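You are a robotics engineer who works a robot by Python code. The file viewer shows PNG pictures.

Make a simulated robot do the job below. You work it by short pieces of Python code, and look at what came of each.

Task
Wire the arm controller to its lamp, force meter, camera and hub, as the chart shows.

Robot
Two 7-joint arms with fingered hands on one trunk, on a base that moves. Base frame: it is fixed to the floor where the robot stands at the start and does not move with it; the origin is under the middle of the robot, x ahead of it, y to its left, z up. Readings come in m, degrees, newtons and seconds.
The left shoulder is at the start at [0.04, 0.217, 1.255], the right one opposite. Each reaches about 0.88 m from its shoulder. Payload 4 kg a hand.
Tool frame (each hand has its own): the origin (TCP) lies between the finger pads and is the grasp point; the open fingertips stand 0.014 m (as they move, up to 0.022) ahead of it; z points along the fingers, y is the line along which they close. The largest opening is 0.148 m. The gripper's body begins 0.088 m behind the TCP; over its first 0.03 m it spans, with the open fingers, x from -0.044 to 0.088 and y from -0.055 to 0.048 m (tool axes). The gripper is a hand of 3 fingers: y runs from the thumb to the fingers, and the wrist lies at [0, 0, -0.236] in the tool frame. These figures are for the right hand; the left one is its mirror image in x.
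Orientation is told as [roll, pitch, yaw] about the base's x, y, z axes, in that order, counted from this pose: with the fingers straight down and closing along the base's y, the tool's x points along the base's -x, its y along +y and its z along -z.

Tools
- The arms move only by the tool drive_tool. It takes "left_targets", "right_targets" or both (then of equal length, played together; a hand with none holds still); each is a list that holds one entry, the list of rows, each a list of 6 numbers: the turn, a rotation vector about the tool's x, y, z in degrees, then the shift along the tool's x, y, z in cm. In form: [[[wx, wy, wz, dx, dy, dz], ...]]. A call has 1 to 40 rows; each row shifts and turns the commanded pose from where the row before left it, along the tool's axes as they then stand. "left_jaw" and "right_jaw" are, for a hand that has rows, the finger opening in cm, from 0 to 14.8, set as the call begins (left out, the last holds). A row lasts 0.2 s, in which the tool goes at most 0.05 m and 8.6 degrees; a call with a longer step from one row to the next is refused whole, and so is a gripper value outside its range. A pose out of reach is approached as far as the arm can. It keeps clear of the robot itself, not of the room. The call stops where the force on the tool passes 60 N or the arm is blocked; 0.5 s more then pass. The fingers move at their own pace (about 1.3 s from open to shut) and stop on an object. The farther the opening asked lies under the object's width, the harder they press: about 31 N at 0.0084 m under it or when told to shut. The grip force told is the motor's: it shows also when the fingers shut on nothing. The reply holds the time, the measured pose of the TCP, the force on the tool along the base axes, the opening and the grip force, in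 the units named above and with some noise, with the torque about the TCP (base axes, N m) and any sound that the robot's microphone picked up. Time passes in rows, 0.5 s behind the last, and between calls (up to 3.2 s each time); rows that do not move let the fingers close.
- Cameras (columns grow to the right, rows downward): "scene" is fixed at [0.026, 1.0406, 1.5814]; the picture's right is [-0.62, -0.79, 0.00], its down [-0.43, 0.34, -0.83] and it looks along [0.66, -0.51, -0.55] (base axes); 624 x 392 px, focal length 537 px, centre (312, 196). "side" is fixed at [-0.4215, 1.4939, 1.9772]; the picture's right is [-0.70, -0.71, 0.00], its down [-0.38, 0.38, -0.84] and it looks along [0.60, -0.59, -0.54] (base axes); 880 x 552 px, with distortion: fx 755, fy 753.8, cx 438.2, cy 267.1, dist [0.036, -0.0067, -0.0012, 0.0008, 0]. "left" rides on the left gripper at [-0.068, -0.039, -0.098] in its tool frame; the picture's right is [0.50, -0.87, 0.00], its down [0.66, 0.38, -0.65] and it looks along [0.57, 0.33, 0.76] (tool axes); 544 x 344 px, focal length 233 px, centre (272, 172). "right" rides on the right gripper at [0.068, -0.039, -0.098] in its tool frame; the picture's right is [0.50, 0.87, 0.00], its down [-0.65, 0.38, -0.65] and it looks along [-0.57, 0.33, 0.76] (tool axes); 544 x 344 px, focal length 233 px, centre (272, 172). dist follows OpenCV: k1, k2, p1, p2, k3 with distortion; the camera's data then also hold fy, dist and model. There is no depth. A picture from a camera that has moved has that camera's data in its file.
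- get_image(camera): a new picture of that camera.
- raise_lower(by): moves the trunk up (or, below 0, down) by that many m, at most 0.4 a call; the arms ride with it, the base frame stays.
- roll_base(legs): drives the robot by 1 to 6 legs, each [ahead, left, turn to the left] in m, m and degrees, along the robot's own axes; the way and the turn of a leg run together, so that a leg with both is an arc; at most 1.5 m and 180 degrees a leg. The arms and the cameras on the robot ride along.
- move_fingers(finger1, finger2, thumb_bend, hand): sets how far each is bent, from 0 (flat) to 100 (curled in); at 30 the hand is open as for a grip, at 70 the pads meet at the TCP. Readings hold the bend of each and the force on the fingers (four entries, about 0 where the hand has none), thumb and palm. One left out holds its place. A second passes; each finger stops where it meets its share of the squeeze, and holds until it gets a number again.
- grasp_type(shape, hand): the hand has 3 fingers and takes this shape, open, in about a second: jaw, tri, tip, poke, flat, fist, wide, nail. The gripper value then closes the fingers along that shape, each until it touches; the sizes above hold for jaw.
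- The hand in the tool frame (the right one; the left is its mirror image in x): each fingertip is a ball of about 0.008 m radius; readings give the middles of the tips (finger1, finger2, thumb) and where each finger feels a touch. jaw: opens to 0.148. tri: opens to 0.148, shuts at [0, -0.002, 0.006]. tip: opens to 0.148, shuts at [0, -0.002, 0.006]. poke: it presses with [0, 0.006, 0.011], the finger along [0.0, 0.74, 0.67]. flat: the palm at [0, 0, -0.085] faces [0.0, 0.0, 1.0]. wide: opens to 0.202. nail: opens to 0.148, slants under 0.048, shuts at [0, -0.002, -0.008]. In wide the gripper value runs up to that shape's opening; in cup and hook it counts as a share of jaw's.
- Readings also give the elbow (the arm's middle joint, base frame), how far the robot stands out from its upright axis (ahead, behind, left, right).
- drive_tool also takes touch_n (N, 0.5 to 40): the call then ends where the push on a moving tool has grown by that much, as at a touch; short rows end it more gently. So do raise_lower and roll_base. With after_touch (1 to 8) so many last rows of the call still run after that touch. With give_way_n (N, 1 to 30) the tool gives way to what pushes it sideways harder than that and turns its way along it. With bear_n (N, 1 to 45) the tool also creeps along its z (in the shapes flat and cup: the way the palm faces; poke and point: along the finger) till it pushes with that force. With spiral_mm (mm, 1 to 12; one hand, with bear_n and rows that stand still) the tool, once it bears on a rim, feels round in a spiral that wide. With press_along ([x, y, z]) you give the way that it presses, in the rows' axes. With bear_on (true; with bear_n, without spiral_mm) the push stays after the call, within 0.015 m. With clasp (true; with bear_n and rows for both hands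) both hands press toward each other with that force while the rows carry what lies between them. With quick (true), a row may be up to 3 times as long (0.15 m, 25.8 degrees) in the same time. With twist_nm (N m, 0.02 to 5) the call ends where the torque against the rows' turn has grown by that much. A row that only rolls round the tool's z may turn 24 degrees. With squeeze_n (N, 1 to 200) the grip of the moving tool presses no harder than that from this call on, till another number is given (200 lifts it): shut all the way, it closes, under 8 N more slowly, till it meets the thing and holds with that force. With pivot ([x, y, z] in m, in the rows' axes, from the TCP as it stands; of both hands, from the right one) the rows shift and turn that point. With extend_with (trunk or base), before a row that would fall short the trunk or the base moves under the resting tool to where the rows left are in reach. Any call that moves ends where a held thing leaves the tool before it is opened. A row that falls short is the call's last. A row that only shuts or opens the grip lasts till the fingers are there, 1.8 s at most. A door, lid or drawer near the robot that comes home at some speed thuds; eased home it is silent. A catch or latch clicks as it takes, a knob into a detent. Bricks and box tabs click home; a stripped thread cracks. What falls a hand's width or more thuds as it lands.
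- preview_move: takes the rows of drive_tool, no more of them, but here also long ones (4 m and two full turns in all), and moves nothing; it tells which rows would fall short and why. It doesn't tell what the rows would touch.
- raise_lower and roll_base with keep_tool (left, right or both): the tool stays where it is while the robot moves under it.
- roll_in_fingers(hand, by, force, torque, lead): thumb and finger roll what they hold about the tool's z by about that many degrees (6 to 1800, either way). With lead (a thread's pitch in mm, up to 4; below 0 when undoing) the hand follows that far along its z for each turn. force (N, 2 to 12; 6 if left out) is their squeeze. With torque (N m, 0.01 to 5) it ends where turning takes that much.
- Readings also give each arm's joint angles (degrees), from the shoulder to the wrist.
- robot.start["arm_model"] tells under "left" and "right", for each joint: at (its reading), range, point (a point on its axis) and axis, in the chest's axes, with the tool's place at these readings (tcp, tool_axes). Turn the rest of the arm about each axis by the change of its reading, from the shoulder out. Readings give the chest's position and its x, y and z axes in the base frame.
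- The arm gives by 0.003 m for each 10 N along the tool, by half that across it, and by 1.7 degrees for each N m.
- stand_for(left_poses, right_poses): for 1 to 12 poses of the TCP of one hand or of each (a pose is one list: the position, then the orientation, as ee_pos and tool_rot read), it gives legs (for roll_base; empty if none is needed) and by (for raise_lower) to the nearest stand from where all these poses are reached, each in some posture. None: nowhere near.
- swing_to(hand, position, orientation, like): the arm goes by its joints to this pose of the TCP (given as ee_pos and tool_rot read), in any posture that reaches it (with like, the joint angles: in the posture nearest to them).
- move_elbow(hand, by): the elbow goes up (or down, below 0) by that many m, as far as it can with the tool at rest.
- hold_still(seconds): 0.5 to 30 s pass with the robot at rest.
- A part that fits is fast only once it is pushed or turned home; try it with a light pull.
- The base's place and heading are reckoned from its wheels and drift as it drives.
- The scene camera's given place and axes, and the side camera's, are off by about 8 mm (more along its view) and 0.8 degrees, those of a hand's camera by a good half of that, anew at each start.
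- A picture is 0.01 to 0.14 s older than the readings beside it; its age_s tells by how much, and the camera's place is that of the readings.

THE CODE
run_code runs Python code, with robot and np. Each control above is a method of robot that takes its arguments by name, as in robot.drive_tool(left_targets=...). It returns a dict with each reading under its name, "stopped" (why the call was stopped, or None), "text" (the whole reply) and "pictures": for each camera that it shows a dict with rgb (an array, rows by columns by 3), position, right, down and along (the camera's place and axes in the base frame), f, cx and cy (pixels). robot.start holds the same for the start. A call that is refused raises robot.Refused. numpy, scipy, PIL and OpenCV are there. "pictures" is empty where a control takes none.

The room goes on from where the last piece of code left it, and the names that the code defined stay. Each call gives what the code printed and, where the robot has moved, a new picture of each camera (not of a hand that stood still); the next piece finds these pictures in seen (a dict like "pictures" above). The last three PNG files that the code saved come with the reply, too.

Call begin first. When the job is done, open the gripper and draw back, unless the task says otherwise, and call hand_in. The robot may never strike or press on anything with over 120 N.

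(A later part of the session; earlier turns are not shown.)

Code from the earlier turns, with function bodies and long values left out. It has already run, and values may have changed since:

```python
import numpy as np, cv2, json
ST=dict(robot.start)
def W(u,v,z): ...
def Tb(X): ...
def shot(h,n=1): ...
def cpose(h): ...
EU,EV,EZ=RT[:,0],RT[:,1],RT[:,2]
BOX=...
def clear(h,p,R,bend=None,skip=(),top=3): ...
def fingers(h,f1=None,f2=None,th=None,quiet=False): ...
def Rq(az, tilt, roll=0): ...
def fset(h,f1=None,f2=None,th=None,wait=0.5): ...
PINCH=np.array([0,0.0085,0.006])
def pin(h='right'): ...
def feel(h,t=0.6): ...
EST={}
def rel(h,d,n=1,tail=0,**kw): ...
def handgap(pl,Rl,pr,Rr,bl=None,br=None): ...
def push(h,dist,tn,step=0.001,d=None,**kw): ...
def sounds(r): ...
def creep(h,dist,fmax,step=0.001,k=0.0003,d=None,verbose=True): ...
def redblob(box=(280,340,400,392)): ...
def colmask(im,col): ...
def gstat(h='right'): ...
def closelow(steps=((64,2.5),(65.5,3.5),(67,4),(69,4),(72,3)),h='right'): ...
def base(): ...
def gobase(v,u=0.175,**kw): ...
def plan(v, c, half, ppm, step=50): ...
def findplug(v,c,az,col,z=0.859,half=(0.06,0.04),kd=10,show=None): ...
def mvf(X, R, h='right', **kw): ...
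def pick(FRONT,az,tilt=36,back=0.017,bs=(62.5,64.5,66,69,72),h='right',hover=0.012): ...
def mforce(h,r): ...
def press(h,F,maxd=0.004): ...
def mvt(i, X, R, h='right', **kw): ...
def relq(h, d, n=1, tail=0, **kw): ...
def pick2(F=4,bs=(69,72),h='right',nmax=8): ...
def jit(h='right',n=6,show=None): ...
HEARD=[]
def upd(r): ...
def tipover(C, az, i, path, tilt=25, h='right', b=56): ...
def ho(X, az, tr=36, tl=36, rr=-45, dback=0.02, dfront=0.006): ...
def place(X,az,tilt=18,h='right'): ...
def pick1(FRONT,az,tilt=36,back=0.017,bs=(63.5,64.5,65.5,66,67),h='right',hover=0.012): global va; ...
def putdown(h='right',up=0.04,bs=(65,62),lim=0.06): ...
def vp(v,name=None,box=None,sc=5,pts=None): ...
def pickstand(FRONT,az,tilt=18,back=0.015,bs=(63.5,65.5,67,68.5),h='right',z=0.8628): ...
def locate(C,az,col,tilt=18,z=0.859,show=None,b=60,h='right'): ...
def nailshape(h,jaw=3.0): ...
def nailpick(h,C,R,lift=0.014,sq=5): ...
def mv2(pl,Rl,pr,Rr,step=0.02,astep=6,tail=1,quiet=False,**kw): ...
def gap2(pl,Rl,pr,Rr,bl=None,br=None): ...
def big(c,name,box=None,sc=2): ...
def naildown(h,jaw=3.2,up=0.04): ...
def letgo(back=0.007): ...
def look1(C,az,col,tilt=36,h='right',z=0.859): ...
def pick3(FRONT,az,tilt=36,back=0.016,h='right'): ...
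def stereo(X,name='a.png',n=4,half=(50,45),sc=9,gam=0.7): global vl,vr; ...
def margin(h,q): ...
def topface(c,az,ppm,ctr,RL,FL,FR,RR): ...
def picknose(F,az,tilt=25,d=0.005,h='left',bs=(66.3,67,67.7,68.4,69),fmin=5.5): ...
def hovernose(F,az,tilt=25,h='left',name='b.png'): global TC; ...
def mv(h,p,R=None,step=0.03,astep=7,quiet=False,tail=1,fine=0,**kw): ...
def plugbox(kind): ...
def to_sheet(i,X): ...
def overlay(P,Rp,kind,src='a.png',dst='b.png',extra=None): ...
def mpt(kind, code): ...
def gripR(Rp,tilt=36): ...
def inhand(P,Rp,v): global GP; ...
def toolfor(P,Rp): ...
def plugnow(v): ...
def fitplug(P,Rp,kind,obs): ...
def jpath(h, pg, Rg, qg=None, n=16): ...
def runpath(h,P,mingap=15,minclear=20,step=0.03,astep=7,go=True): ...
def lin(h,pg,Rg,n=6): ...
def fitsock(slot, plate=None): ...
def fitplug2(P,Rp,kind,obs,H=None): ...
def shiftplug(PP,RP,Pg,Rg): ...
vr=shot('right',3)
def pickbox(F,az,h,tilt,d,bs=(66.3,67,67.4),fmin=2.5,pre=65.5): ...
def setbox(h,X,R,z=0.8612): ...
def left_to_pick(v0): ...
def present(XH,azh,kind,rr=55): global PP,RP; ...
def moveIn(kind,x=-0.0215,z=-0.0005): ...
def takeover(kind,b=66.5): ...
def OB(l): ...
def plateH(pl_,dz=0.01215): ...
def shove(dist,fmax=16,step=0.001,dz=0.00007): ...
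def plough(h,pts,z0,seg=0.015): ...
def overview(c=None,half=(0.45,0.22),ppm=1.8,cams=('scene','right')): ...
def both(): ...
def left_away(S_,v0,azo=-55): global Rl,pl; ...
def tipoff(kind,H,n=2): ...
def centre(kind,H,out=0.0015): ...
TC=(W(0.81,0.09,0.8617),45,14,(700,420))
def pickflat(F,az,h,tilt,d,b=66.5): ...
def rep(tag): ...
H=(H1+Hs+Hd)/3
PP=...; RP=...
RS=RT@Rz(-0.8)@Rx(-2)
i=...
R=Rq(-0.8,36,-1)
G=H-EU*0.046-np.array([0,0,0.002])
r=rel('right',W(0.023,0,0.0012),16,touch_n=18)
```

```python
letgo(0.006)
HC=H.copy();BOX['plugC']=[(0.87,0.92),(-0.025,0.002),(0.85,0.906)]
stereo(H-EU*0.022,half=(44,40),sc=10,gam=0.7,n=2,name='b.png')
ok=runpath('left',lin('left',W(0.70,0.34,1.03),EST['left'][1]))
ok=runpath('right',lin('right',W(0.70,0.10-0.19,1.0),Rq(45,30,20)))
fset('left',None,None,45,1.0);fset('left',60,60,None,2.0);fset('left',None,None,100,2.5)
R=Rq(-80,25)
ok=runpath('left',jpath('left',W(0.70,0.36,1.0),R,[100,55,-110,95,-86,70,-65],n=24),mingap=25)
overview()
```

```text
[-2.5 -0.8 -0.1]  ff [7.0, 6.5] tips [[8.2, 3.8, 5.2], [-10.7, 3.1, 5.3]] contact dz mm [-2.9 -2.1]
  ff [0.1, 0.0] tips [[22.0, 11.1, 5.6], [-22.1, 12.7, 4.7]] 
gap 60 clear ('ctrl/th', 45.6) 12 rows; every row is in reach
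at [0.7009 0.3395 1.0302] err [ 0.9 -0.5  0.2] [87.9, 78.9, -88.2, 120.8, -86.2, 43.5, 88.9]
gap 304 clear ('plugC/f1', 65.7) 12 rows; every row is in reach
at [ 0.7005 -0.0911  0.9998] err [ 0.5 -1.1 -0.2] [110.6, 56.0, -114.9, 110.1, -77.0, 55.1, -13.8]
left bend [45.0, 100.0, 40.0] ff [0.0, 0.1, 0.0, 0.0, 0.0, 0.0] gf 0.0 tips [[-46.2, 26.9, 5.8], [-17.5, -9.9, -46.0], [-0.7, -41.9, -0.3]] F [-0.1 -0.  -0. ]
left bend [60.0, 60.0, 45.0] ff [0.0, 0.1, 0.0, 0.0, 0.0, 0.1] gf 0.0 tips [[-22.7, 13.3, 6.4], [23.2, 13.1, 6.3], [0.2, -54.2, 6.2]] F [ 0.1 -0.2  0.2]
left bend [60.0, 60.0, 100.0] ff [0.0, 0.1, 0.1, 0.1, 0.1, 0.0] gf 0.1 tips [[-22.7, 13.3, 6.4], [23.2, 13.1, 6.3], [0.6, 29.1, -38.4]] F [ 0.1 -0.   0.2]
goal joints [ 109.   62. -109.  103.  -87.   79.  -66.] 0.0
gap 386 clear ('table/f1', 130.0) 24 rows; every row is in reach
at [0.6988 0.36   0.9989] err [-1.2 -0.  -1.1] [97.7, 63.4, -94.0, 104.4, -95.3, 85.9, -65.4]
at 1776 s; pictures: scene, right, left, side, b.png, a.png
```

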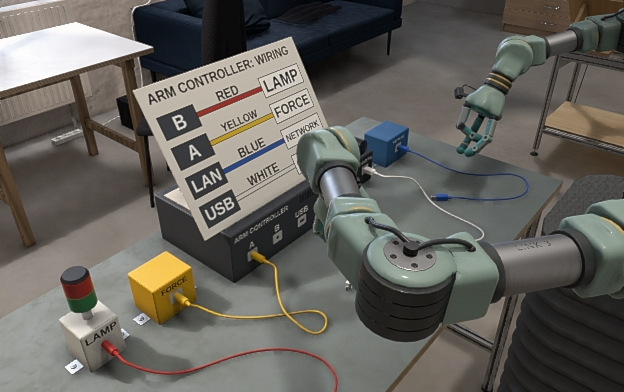

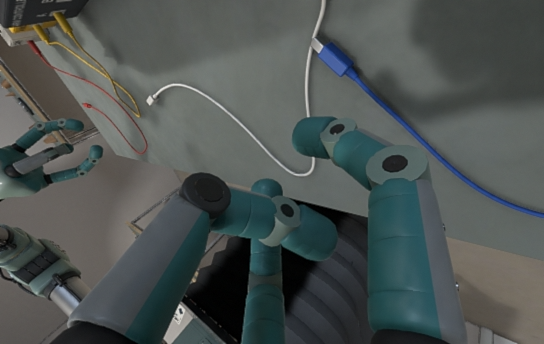

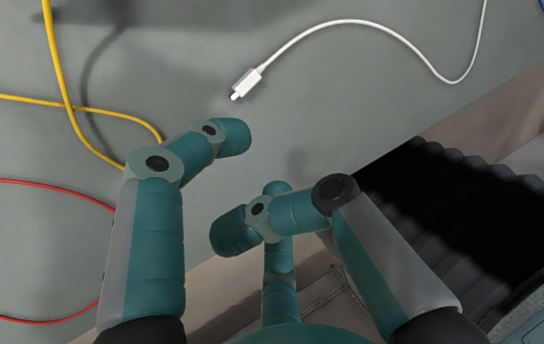

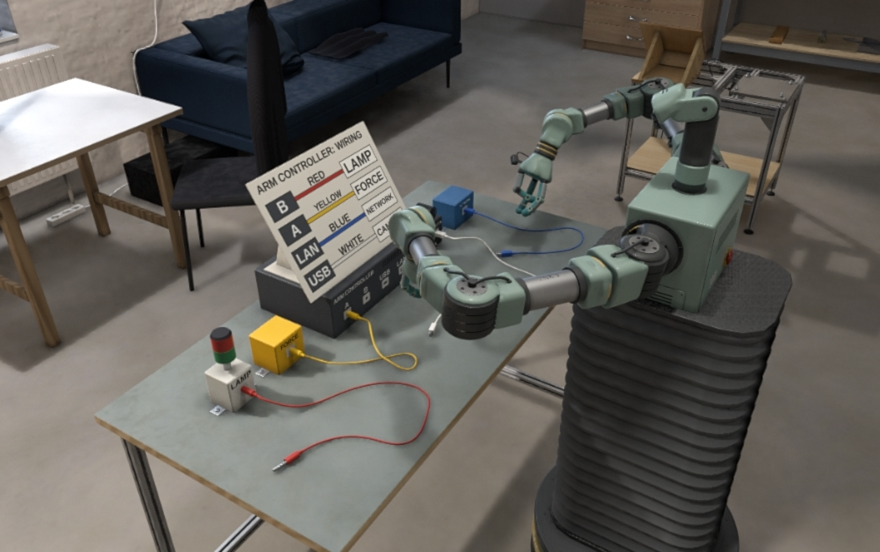

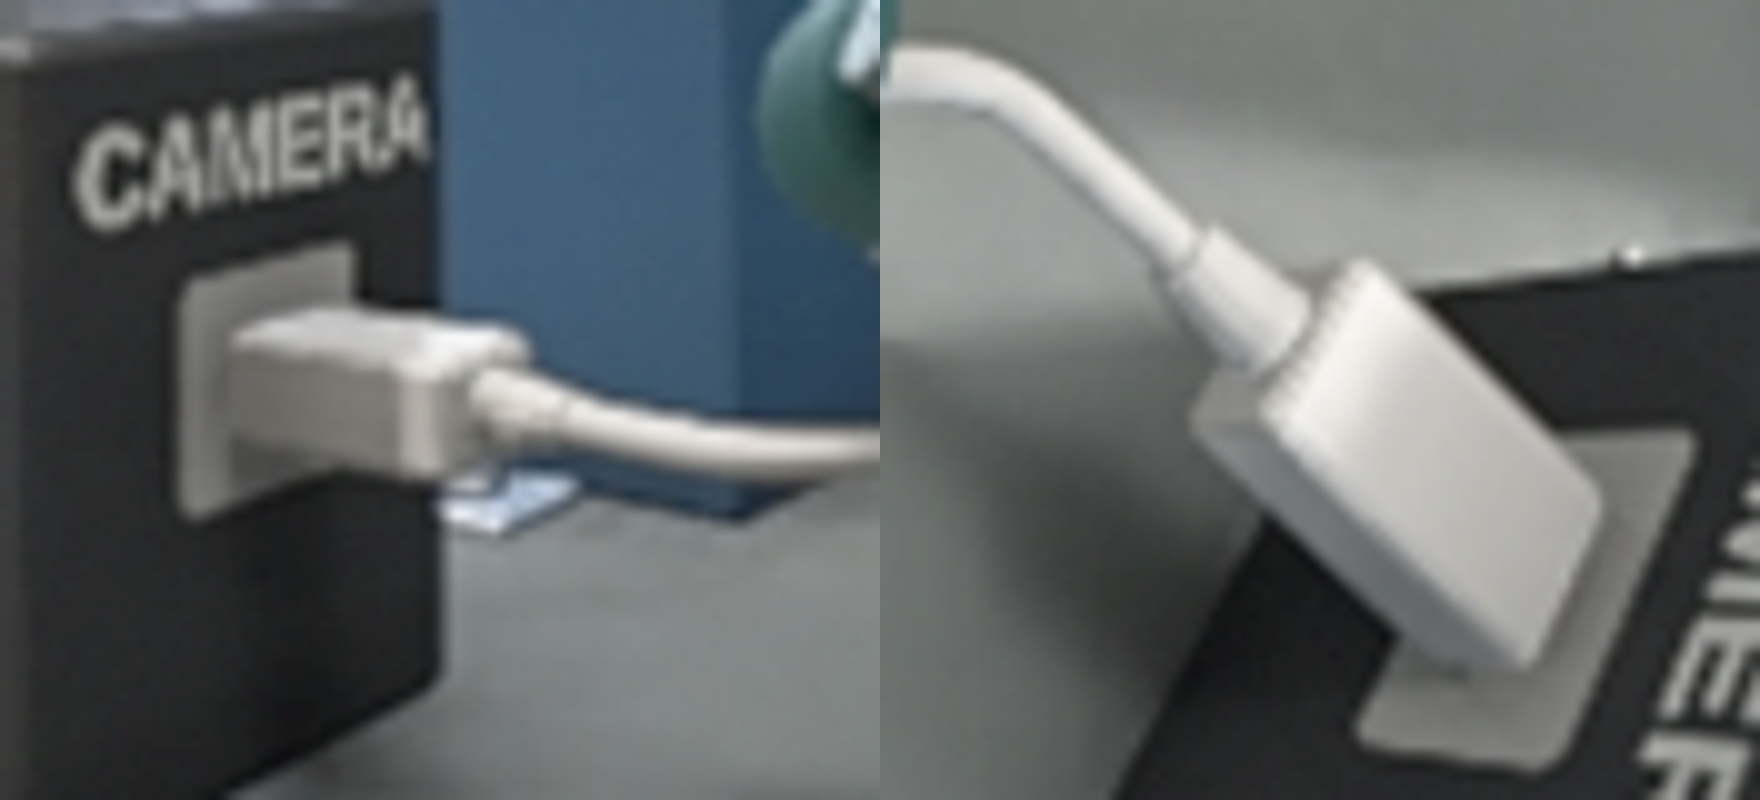

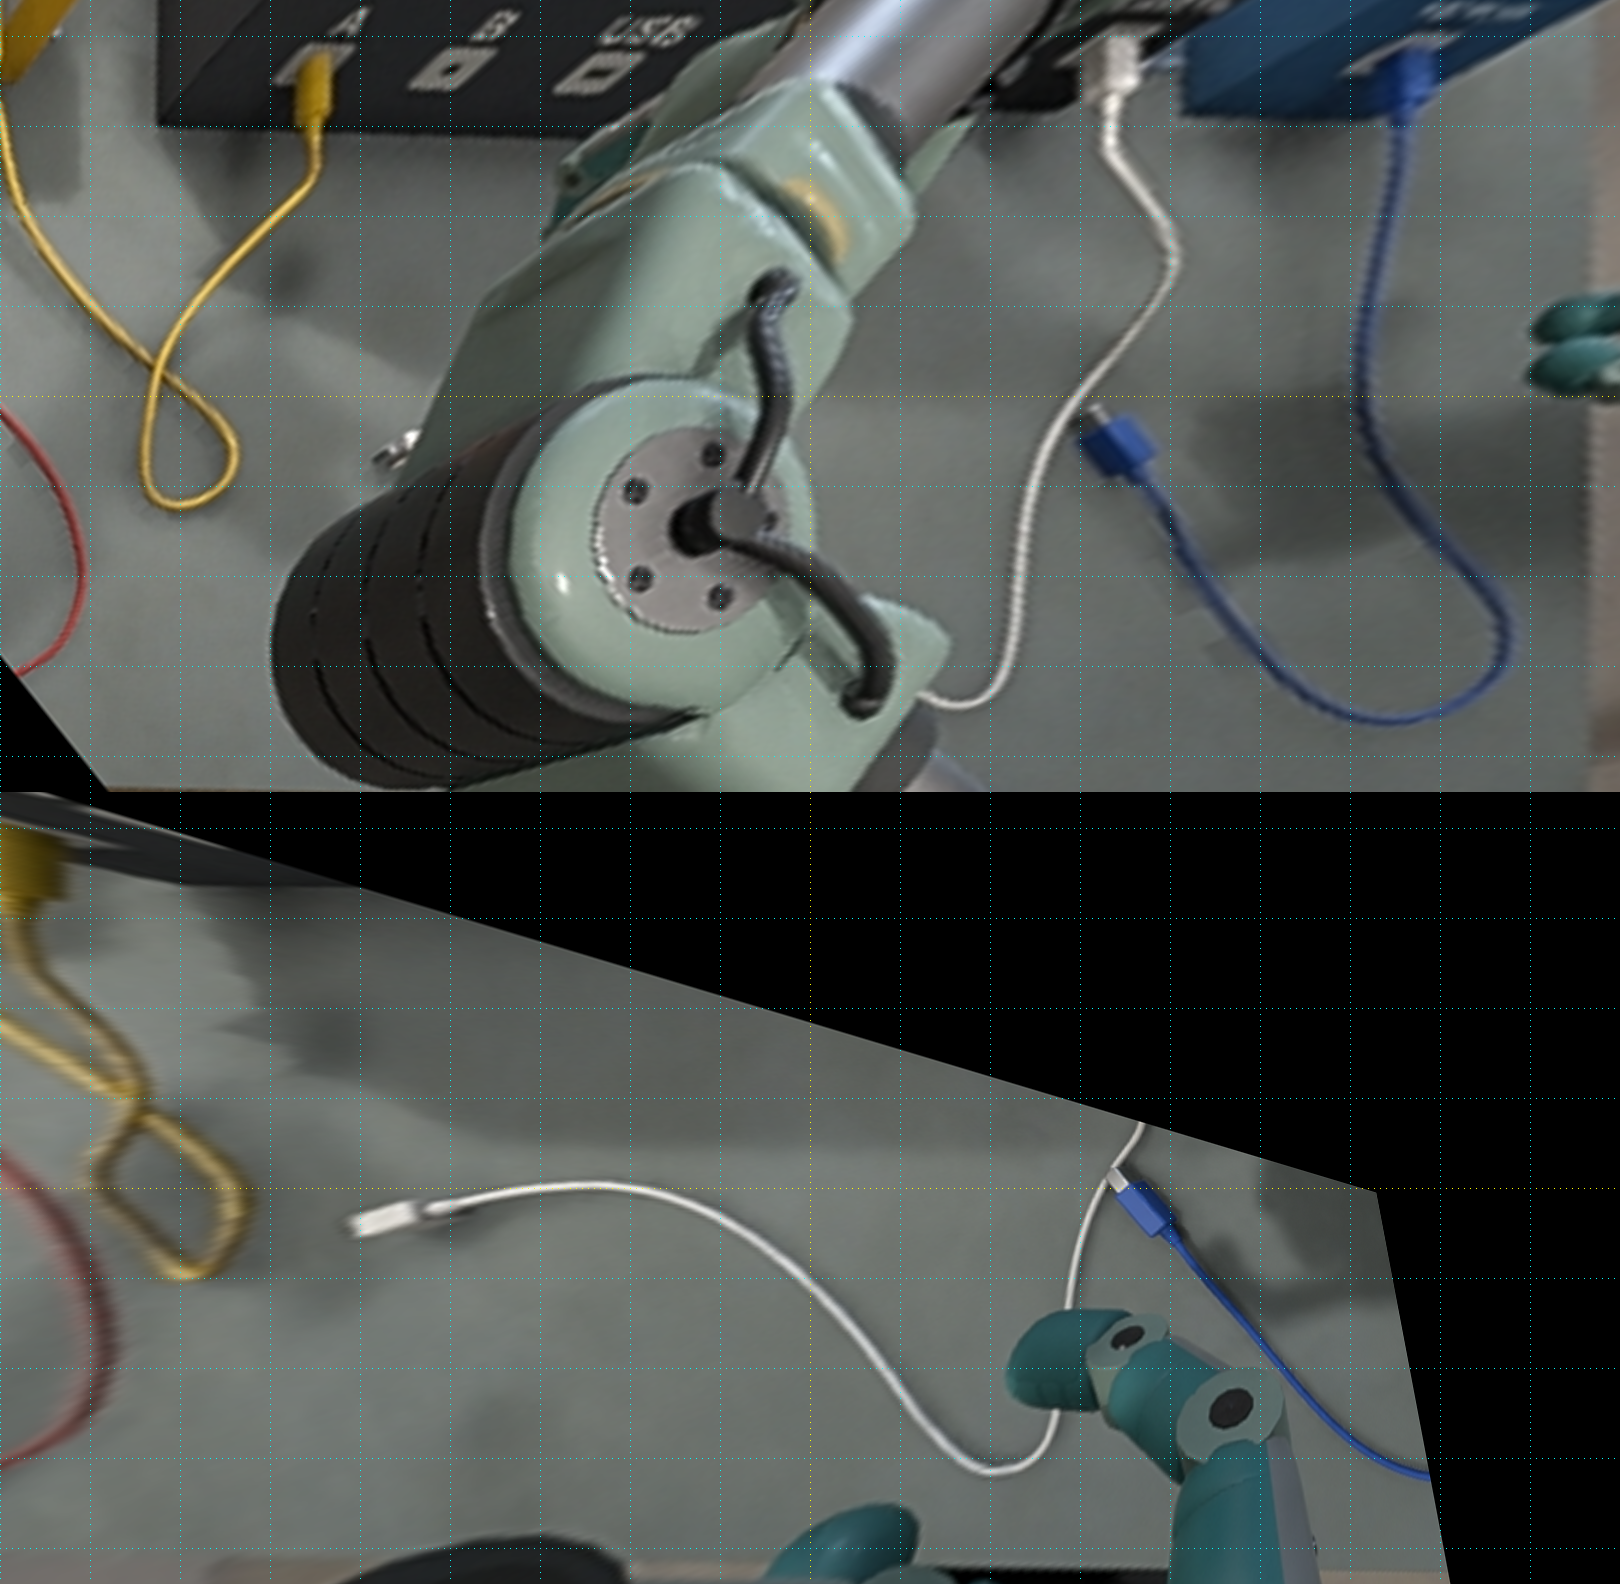

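```python
gobase(0.25,0.208)
F=W(0.712,0.348,0.8655);az=104
R=Rq(az-180,25)
ok=runpath('left',lin('left',F+[0,0,0.09]-R@PINCH,R))
if ok: hovernose(F,az)
for XH_ in [(0.765,0.29),(0.755,0.29),(0.745,0.29)]:
    (pl_,Rl_),(pr_,Rr_)=ho(W(*XH_,0.915),48,tr=36,tl=25,rr=55,dback=0.022,dfront=0.005)
    print(XH_,clear('left',pl_,Rl_,[66,66,100],skip=('table',),top=2),[clear('right',pr_-Rr_[:,2]*d,Rr_,[60,60,100],skip=('table',),top=1)[0] for d in (0,0.035,0.1)])
```

```text
base (array([0.213 , 0.2528]), 12.3) None
gap 243 clear ('table/f1', 94.5) 6 rows; every row is in reach
at [0.7146 0.3439 0.9656] err [1.4 1.  1.1] [93.1, 42.1, -92.7, 108.4, -105.0, 75.5, -31.0]
('plugA/f1', 71.7)
(0.765, 0.29) [('ctrl/f1', 87.9), ('plugA/f2', 97.2)] [('ctrl/cam', 28.5), ('ctrl/cam', 27.0), ('chart/cam', 43.4)]
(0.755, 0.29) [('ctrl/f1', 97.9), ('plugA/f2', 105.6)] [('ctrl/cam', 38.5), ('ctrl/cam', 36.6), ('chart/cam', 52.8)]
(0.745, 0.29) [('ctrl/f1', 107.9), ('plugA/f2', 114.2)] [('ctrl/cam', 48.5), ('ctrl/cam', 46.4), ('chart/cam', 62.3)]
at 1783 s; pictures: scene, right, left, side, b.png
```

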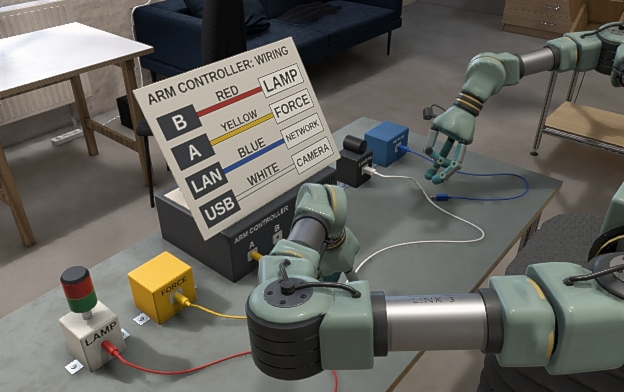

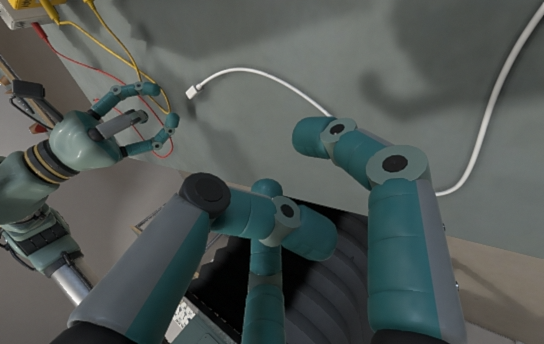

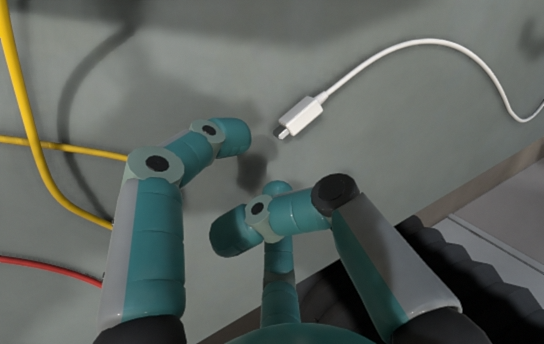

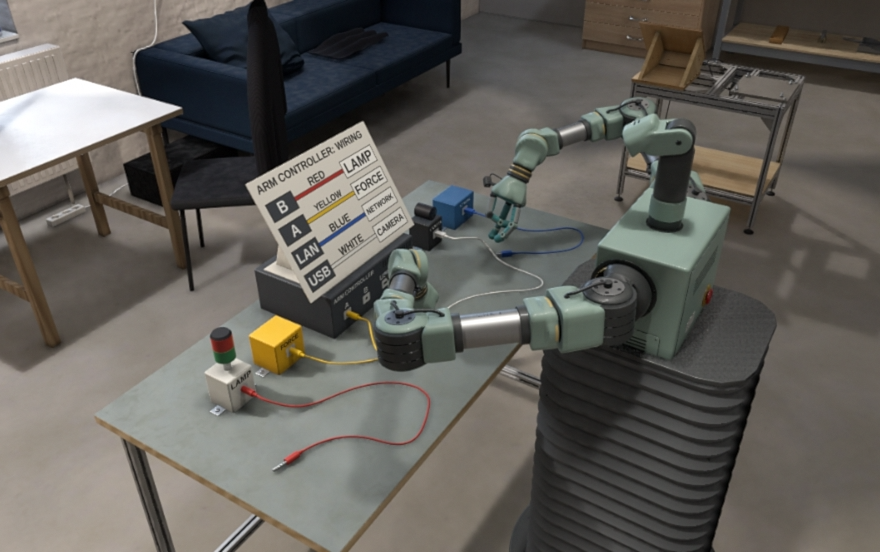

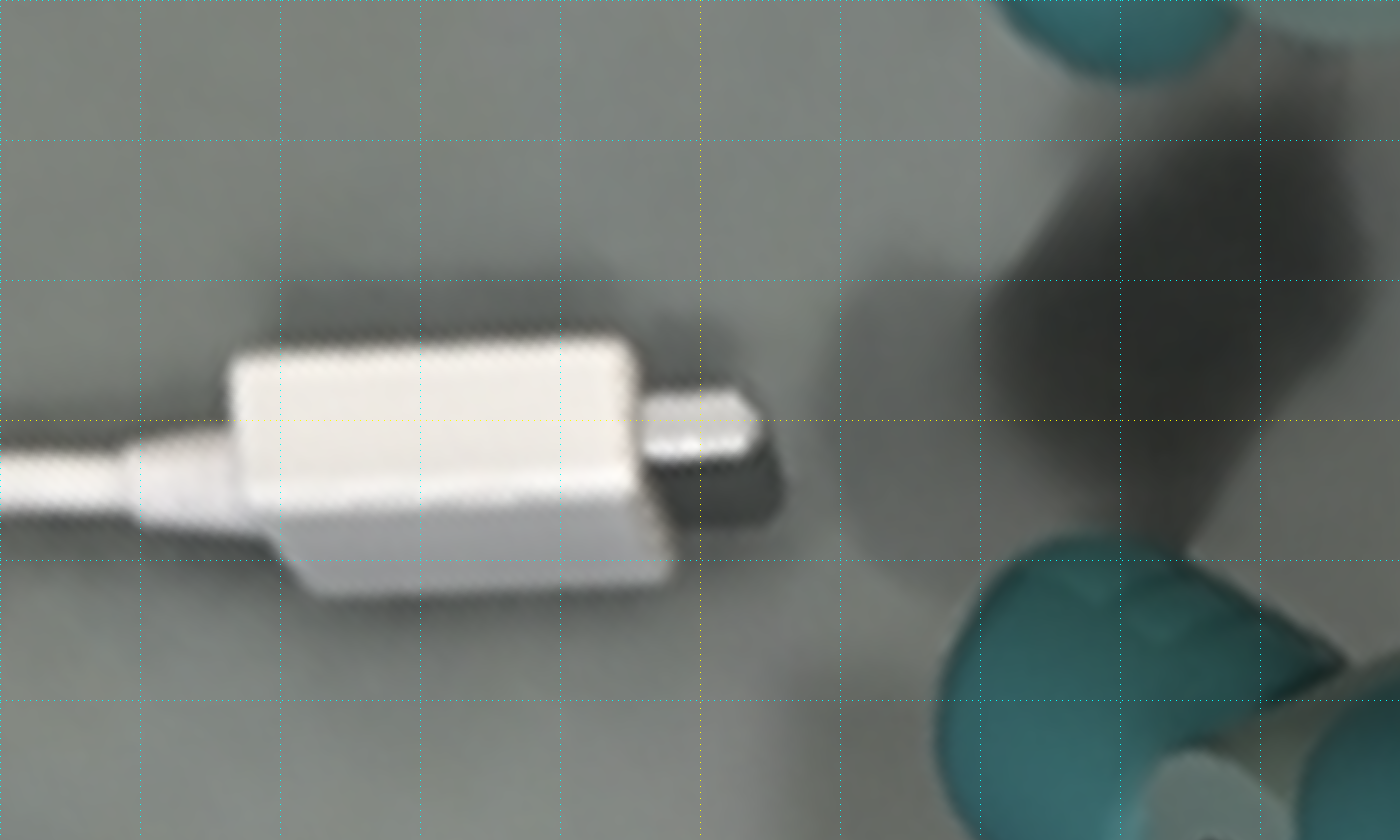

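```python
F,az=topface(*TC,(229,352),(632,333),(640,492),(240,512))
ok=pickbox(F,az,'left',25,0.005,bs=(66.4,67.1,67.5,67.9));print(ok)
if ok:
    XH=W(0.755,0.29,0.915);print(present(XH,48,'usb'))
```

```text
front [0.7126 0.3434 0.8655] az 106.8 len 28.7 wid 11.4
('plugA/f1', 72.6)
[0.7141 0.3392 0.8643]  ff [0.1, 0.0] tips [[-18.2, 10.3, 4.8], [18.6, 10.7, 5.9]] 
[0.7156 0.3379 0.862 ]  ff [0.0, 0.0] tips [[-15.3, 8.3, 6.3], [14.9, 8.9, 6.1]] 
66.4  ff [0.3, 0.2] tips [[-13.2, 8.5, 6.0], [14.5, 7.8, 5.6]] 
67.1  ff [3.5, 3.6] tips [[-12.2, 6.7, 4.6], [12.3, 6.3, 6.2]] contact dz mm [-0.4  1. ]
lifted  ff [3.7, 3.6] tips [[-11.7, 7.0, 4.1], [12.3, 6.3, 6.2]] contact dz mm [-2.1 -0.3]
True
gap 205 clear ('table/f2', 42.0) 30 rows; every row is in reach
at [0.7444 0.2868 0.923 ] err [0.  0.9 0.6] [81.8, 39.8, -91.0, 100.0, -93.5, 53.2, -100.3]
  ff [3.7, 3.8] tips [[-11.9, 8.0, 5.0], [12.3, 6.3, 6.2]] contact dz mm [-3.4  3.4]
gap 89 clear ('chart/cam', 52.8) 6 rows; every row is in reach
at [0.7589 0.1848 0.9683] err [0.5 2.1 1.3] [84.1, 38.2, -97.7, 78.3, -45.4, 64.4, -35.3]
gap 32 clear ('ctrl/cam', 36.6) 6 rows; every row is in reach
at [0.7516 0.2401 0.935 ] err [-0.4  0.2 -1.9] [80.5, 32.6, -97.6, 79.1, -45.6, 56.4, -31.5]
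  ff [3.7, 3.7] tips [[-11.9, 8.0, 5.0], [12.3, 6.3, 6.2]] contact dz mm [-3.1  2.9]
True
at 1809 s; pictures: scene, right, left, side, pick.png, a.png, b.png
```

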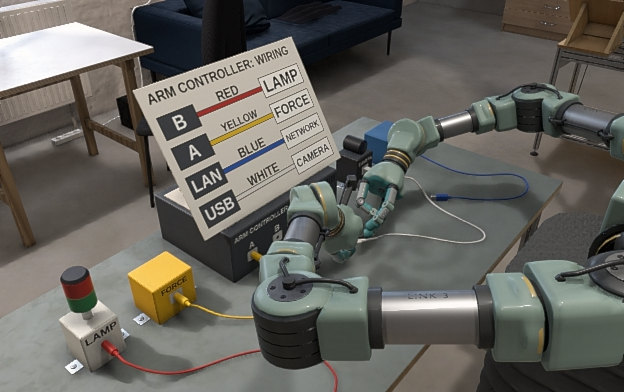

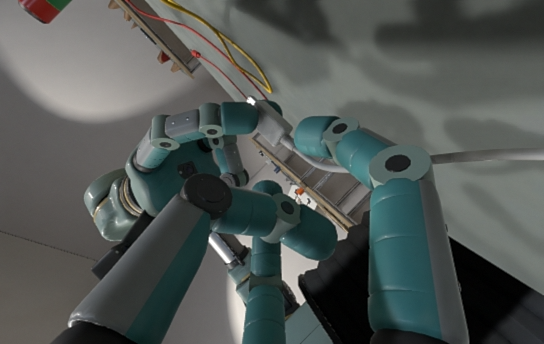

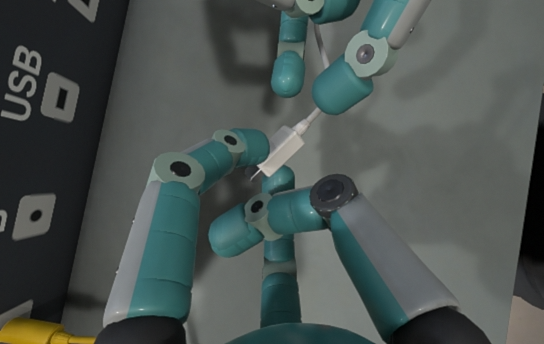

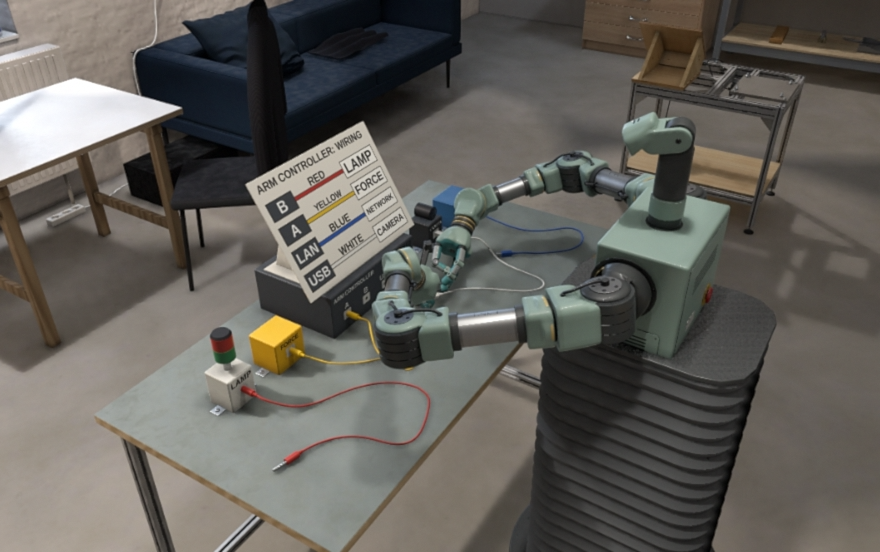

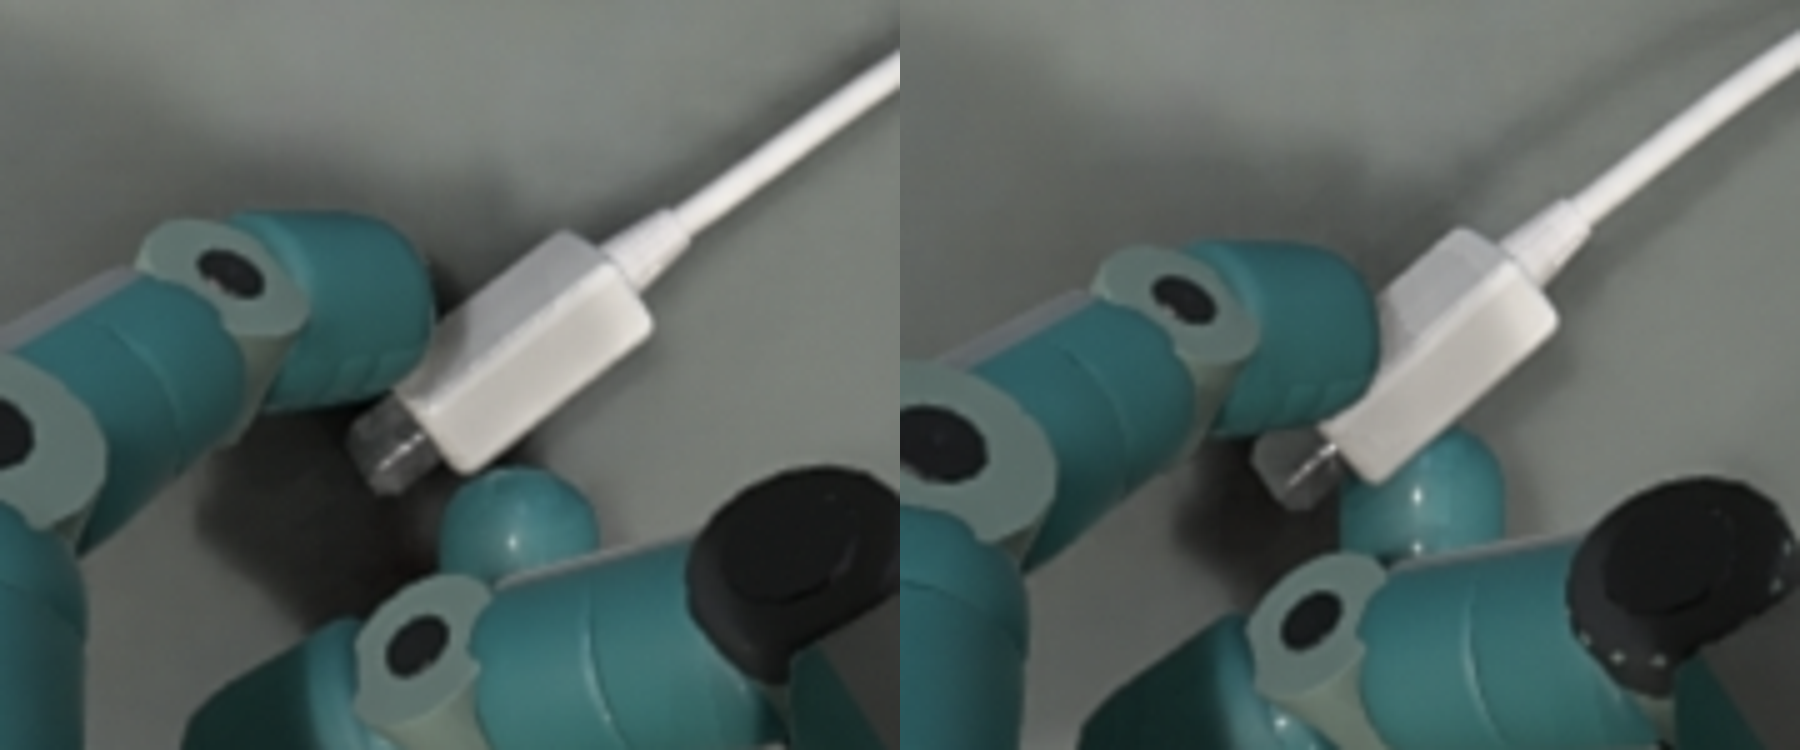

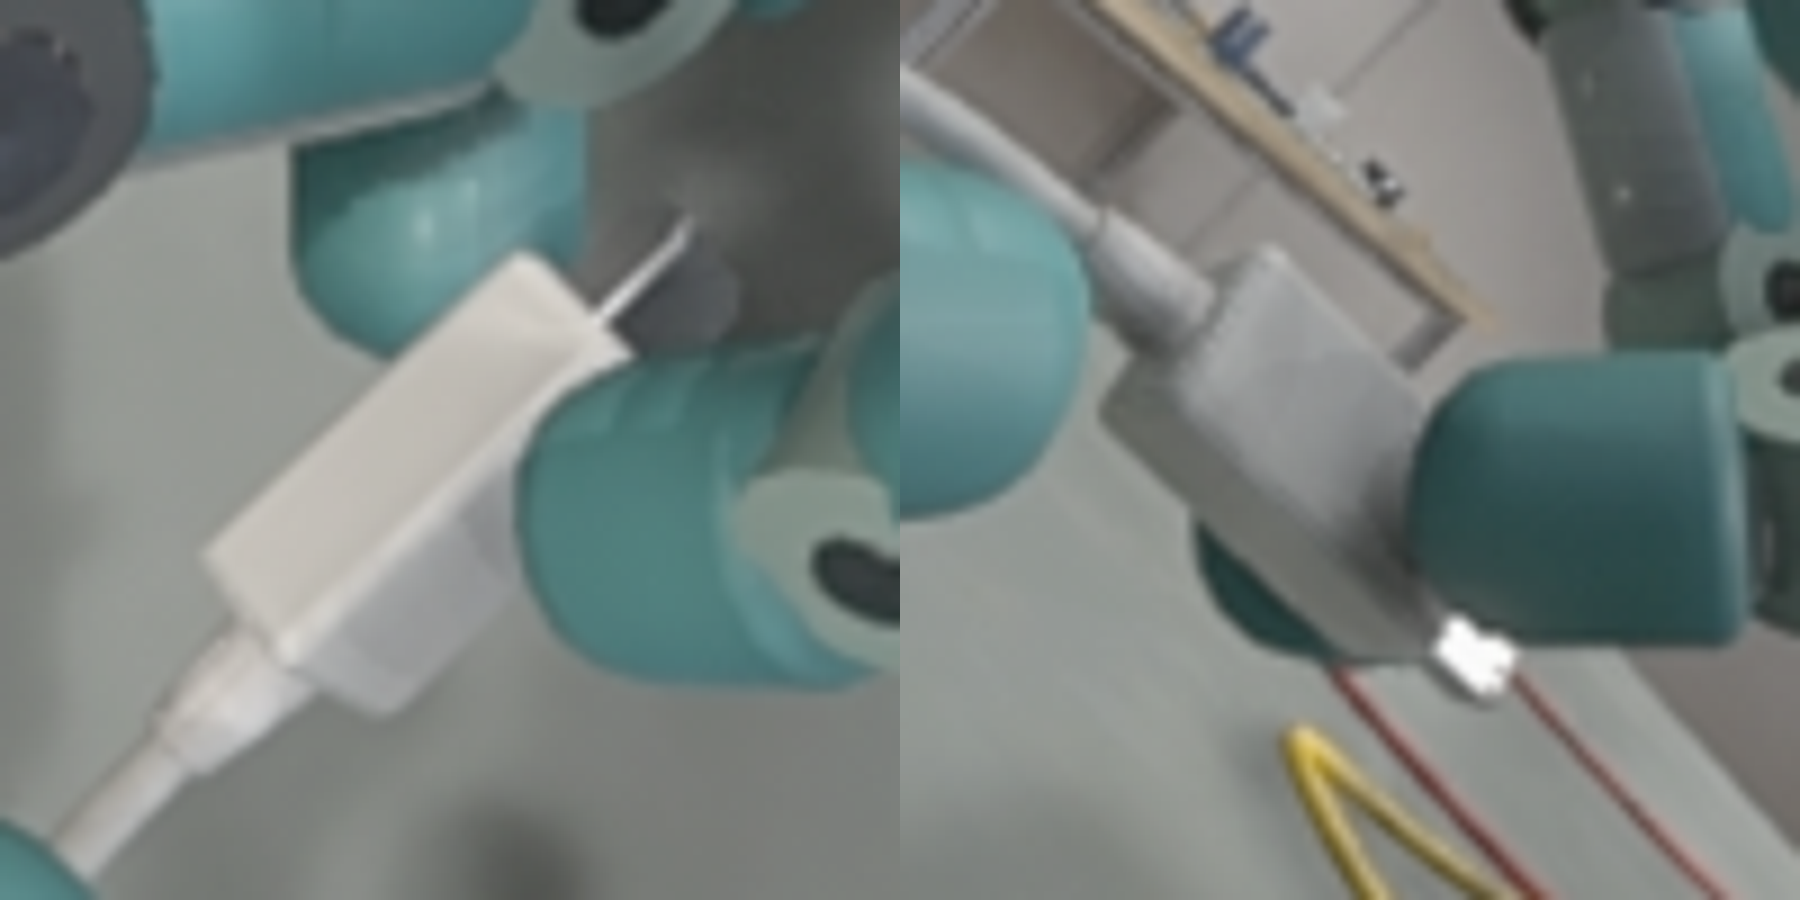

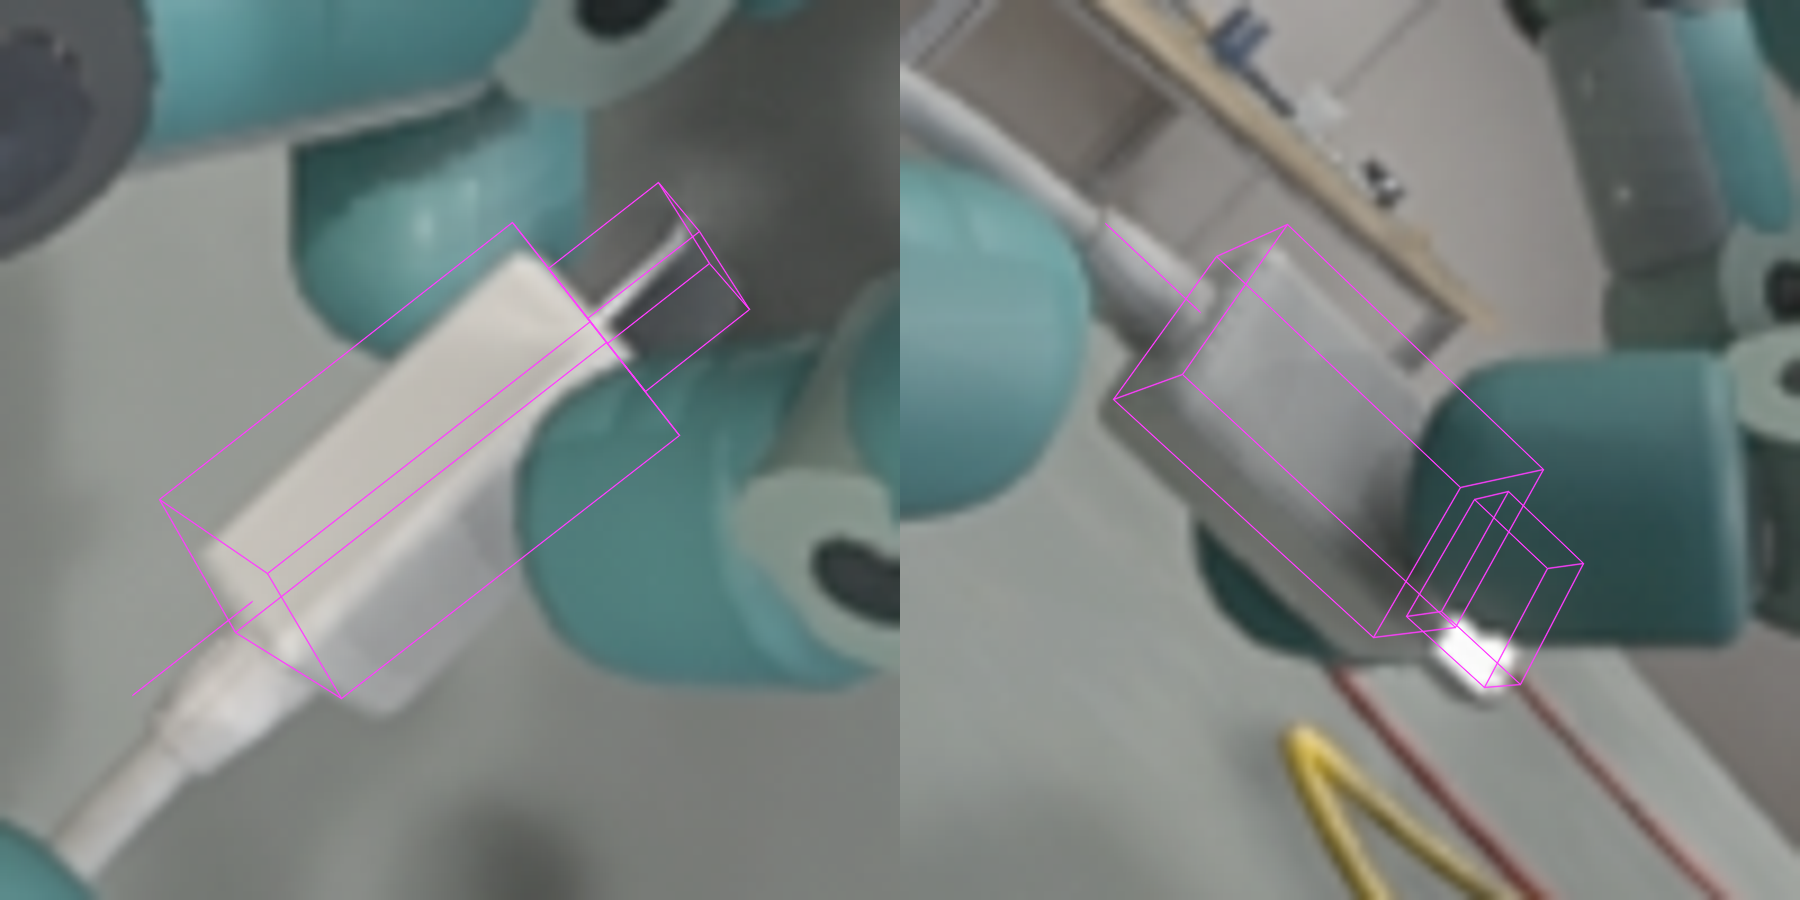

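```python
PP,RP=fitplug2(PP,RP,'usb',OB([('r+-',(200,552)),('r++',(280,655)),('r-+',(388,720)),('f+-',(522,246)),('f++',(608,335)),('t++',(688,232)),('e',(178,745)),
('r++',(1272,243)),('r-+',(1180,383)),('r--',(1095,412)),('f--',(1355,665)),('t-+',(1490,695)),('e',(1092,232))]))
print(Tb(PP))
Rr=gripR(RP);pr=PP+RP@[-0.0225,0,0.0003]-Rr@PINCH
c=clear('right',pr,Rr,[62,62,100]);g=handgap(*cpose('left'),pr,Rr,None,[66,66,100]);print(c,g)
if c[0][1]>15 and g>=3: moveIn('usb',x=-0.0225,z=0.0003);inhand(PP,RP,vr)
```

```text
epi mm 1.2 scale 1.021 res px [-0.1 -1.2 -0.5 -0.2  0.2  1.1 -0.1 -0.5  0.8  0.2 -0.2  0.5 -0.   0.3  0.3 -0.1  0.4  0.8  0.4  0.6 -0.7 -0.9 -0.3 -0.4 -0.3  0.1]
plug roll,pitch,yaw [44.4 24.6 48.5] [0.7555 0.2892 0.9127]
[('ctrl/cam', 29.0), ('table/f1', 34.9), ('chart/cam', 55.0)] 6
gap 6
right t 1813.9 uvz [0.7503 0.2688 0.9209] F [0.3 0.7 0.3] err mm [ 0.  -0.8  0.8] deg [ 0.  -0.  -0.3] stop None
  ff [3.8, 3.9] tips [[-11.9, 8.0, 5.0], [12.3, 6.3, 6.2]] contact dz mm [-3.7  3.3]
  ff [0.0, 0.0] tips [[20.1, 10.7, 5.6], [-18.2, 10.9, 6.2]] 
plug in nominal grip frame: pinch at mm [-22.9  -0.3   1.4] turn deg [0.  0.2 0.2]
at 1814 s; pictures: scene, right, side, a.png, b.png
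```

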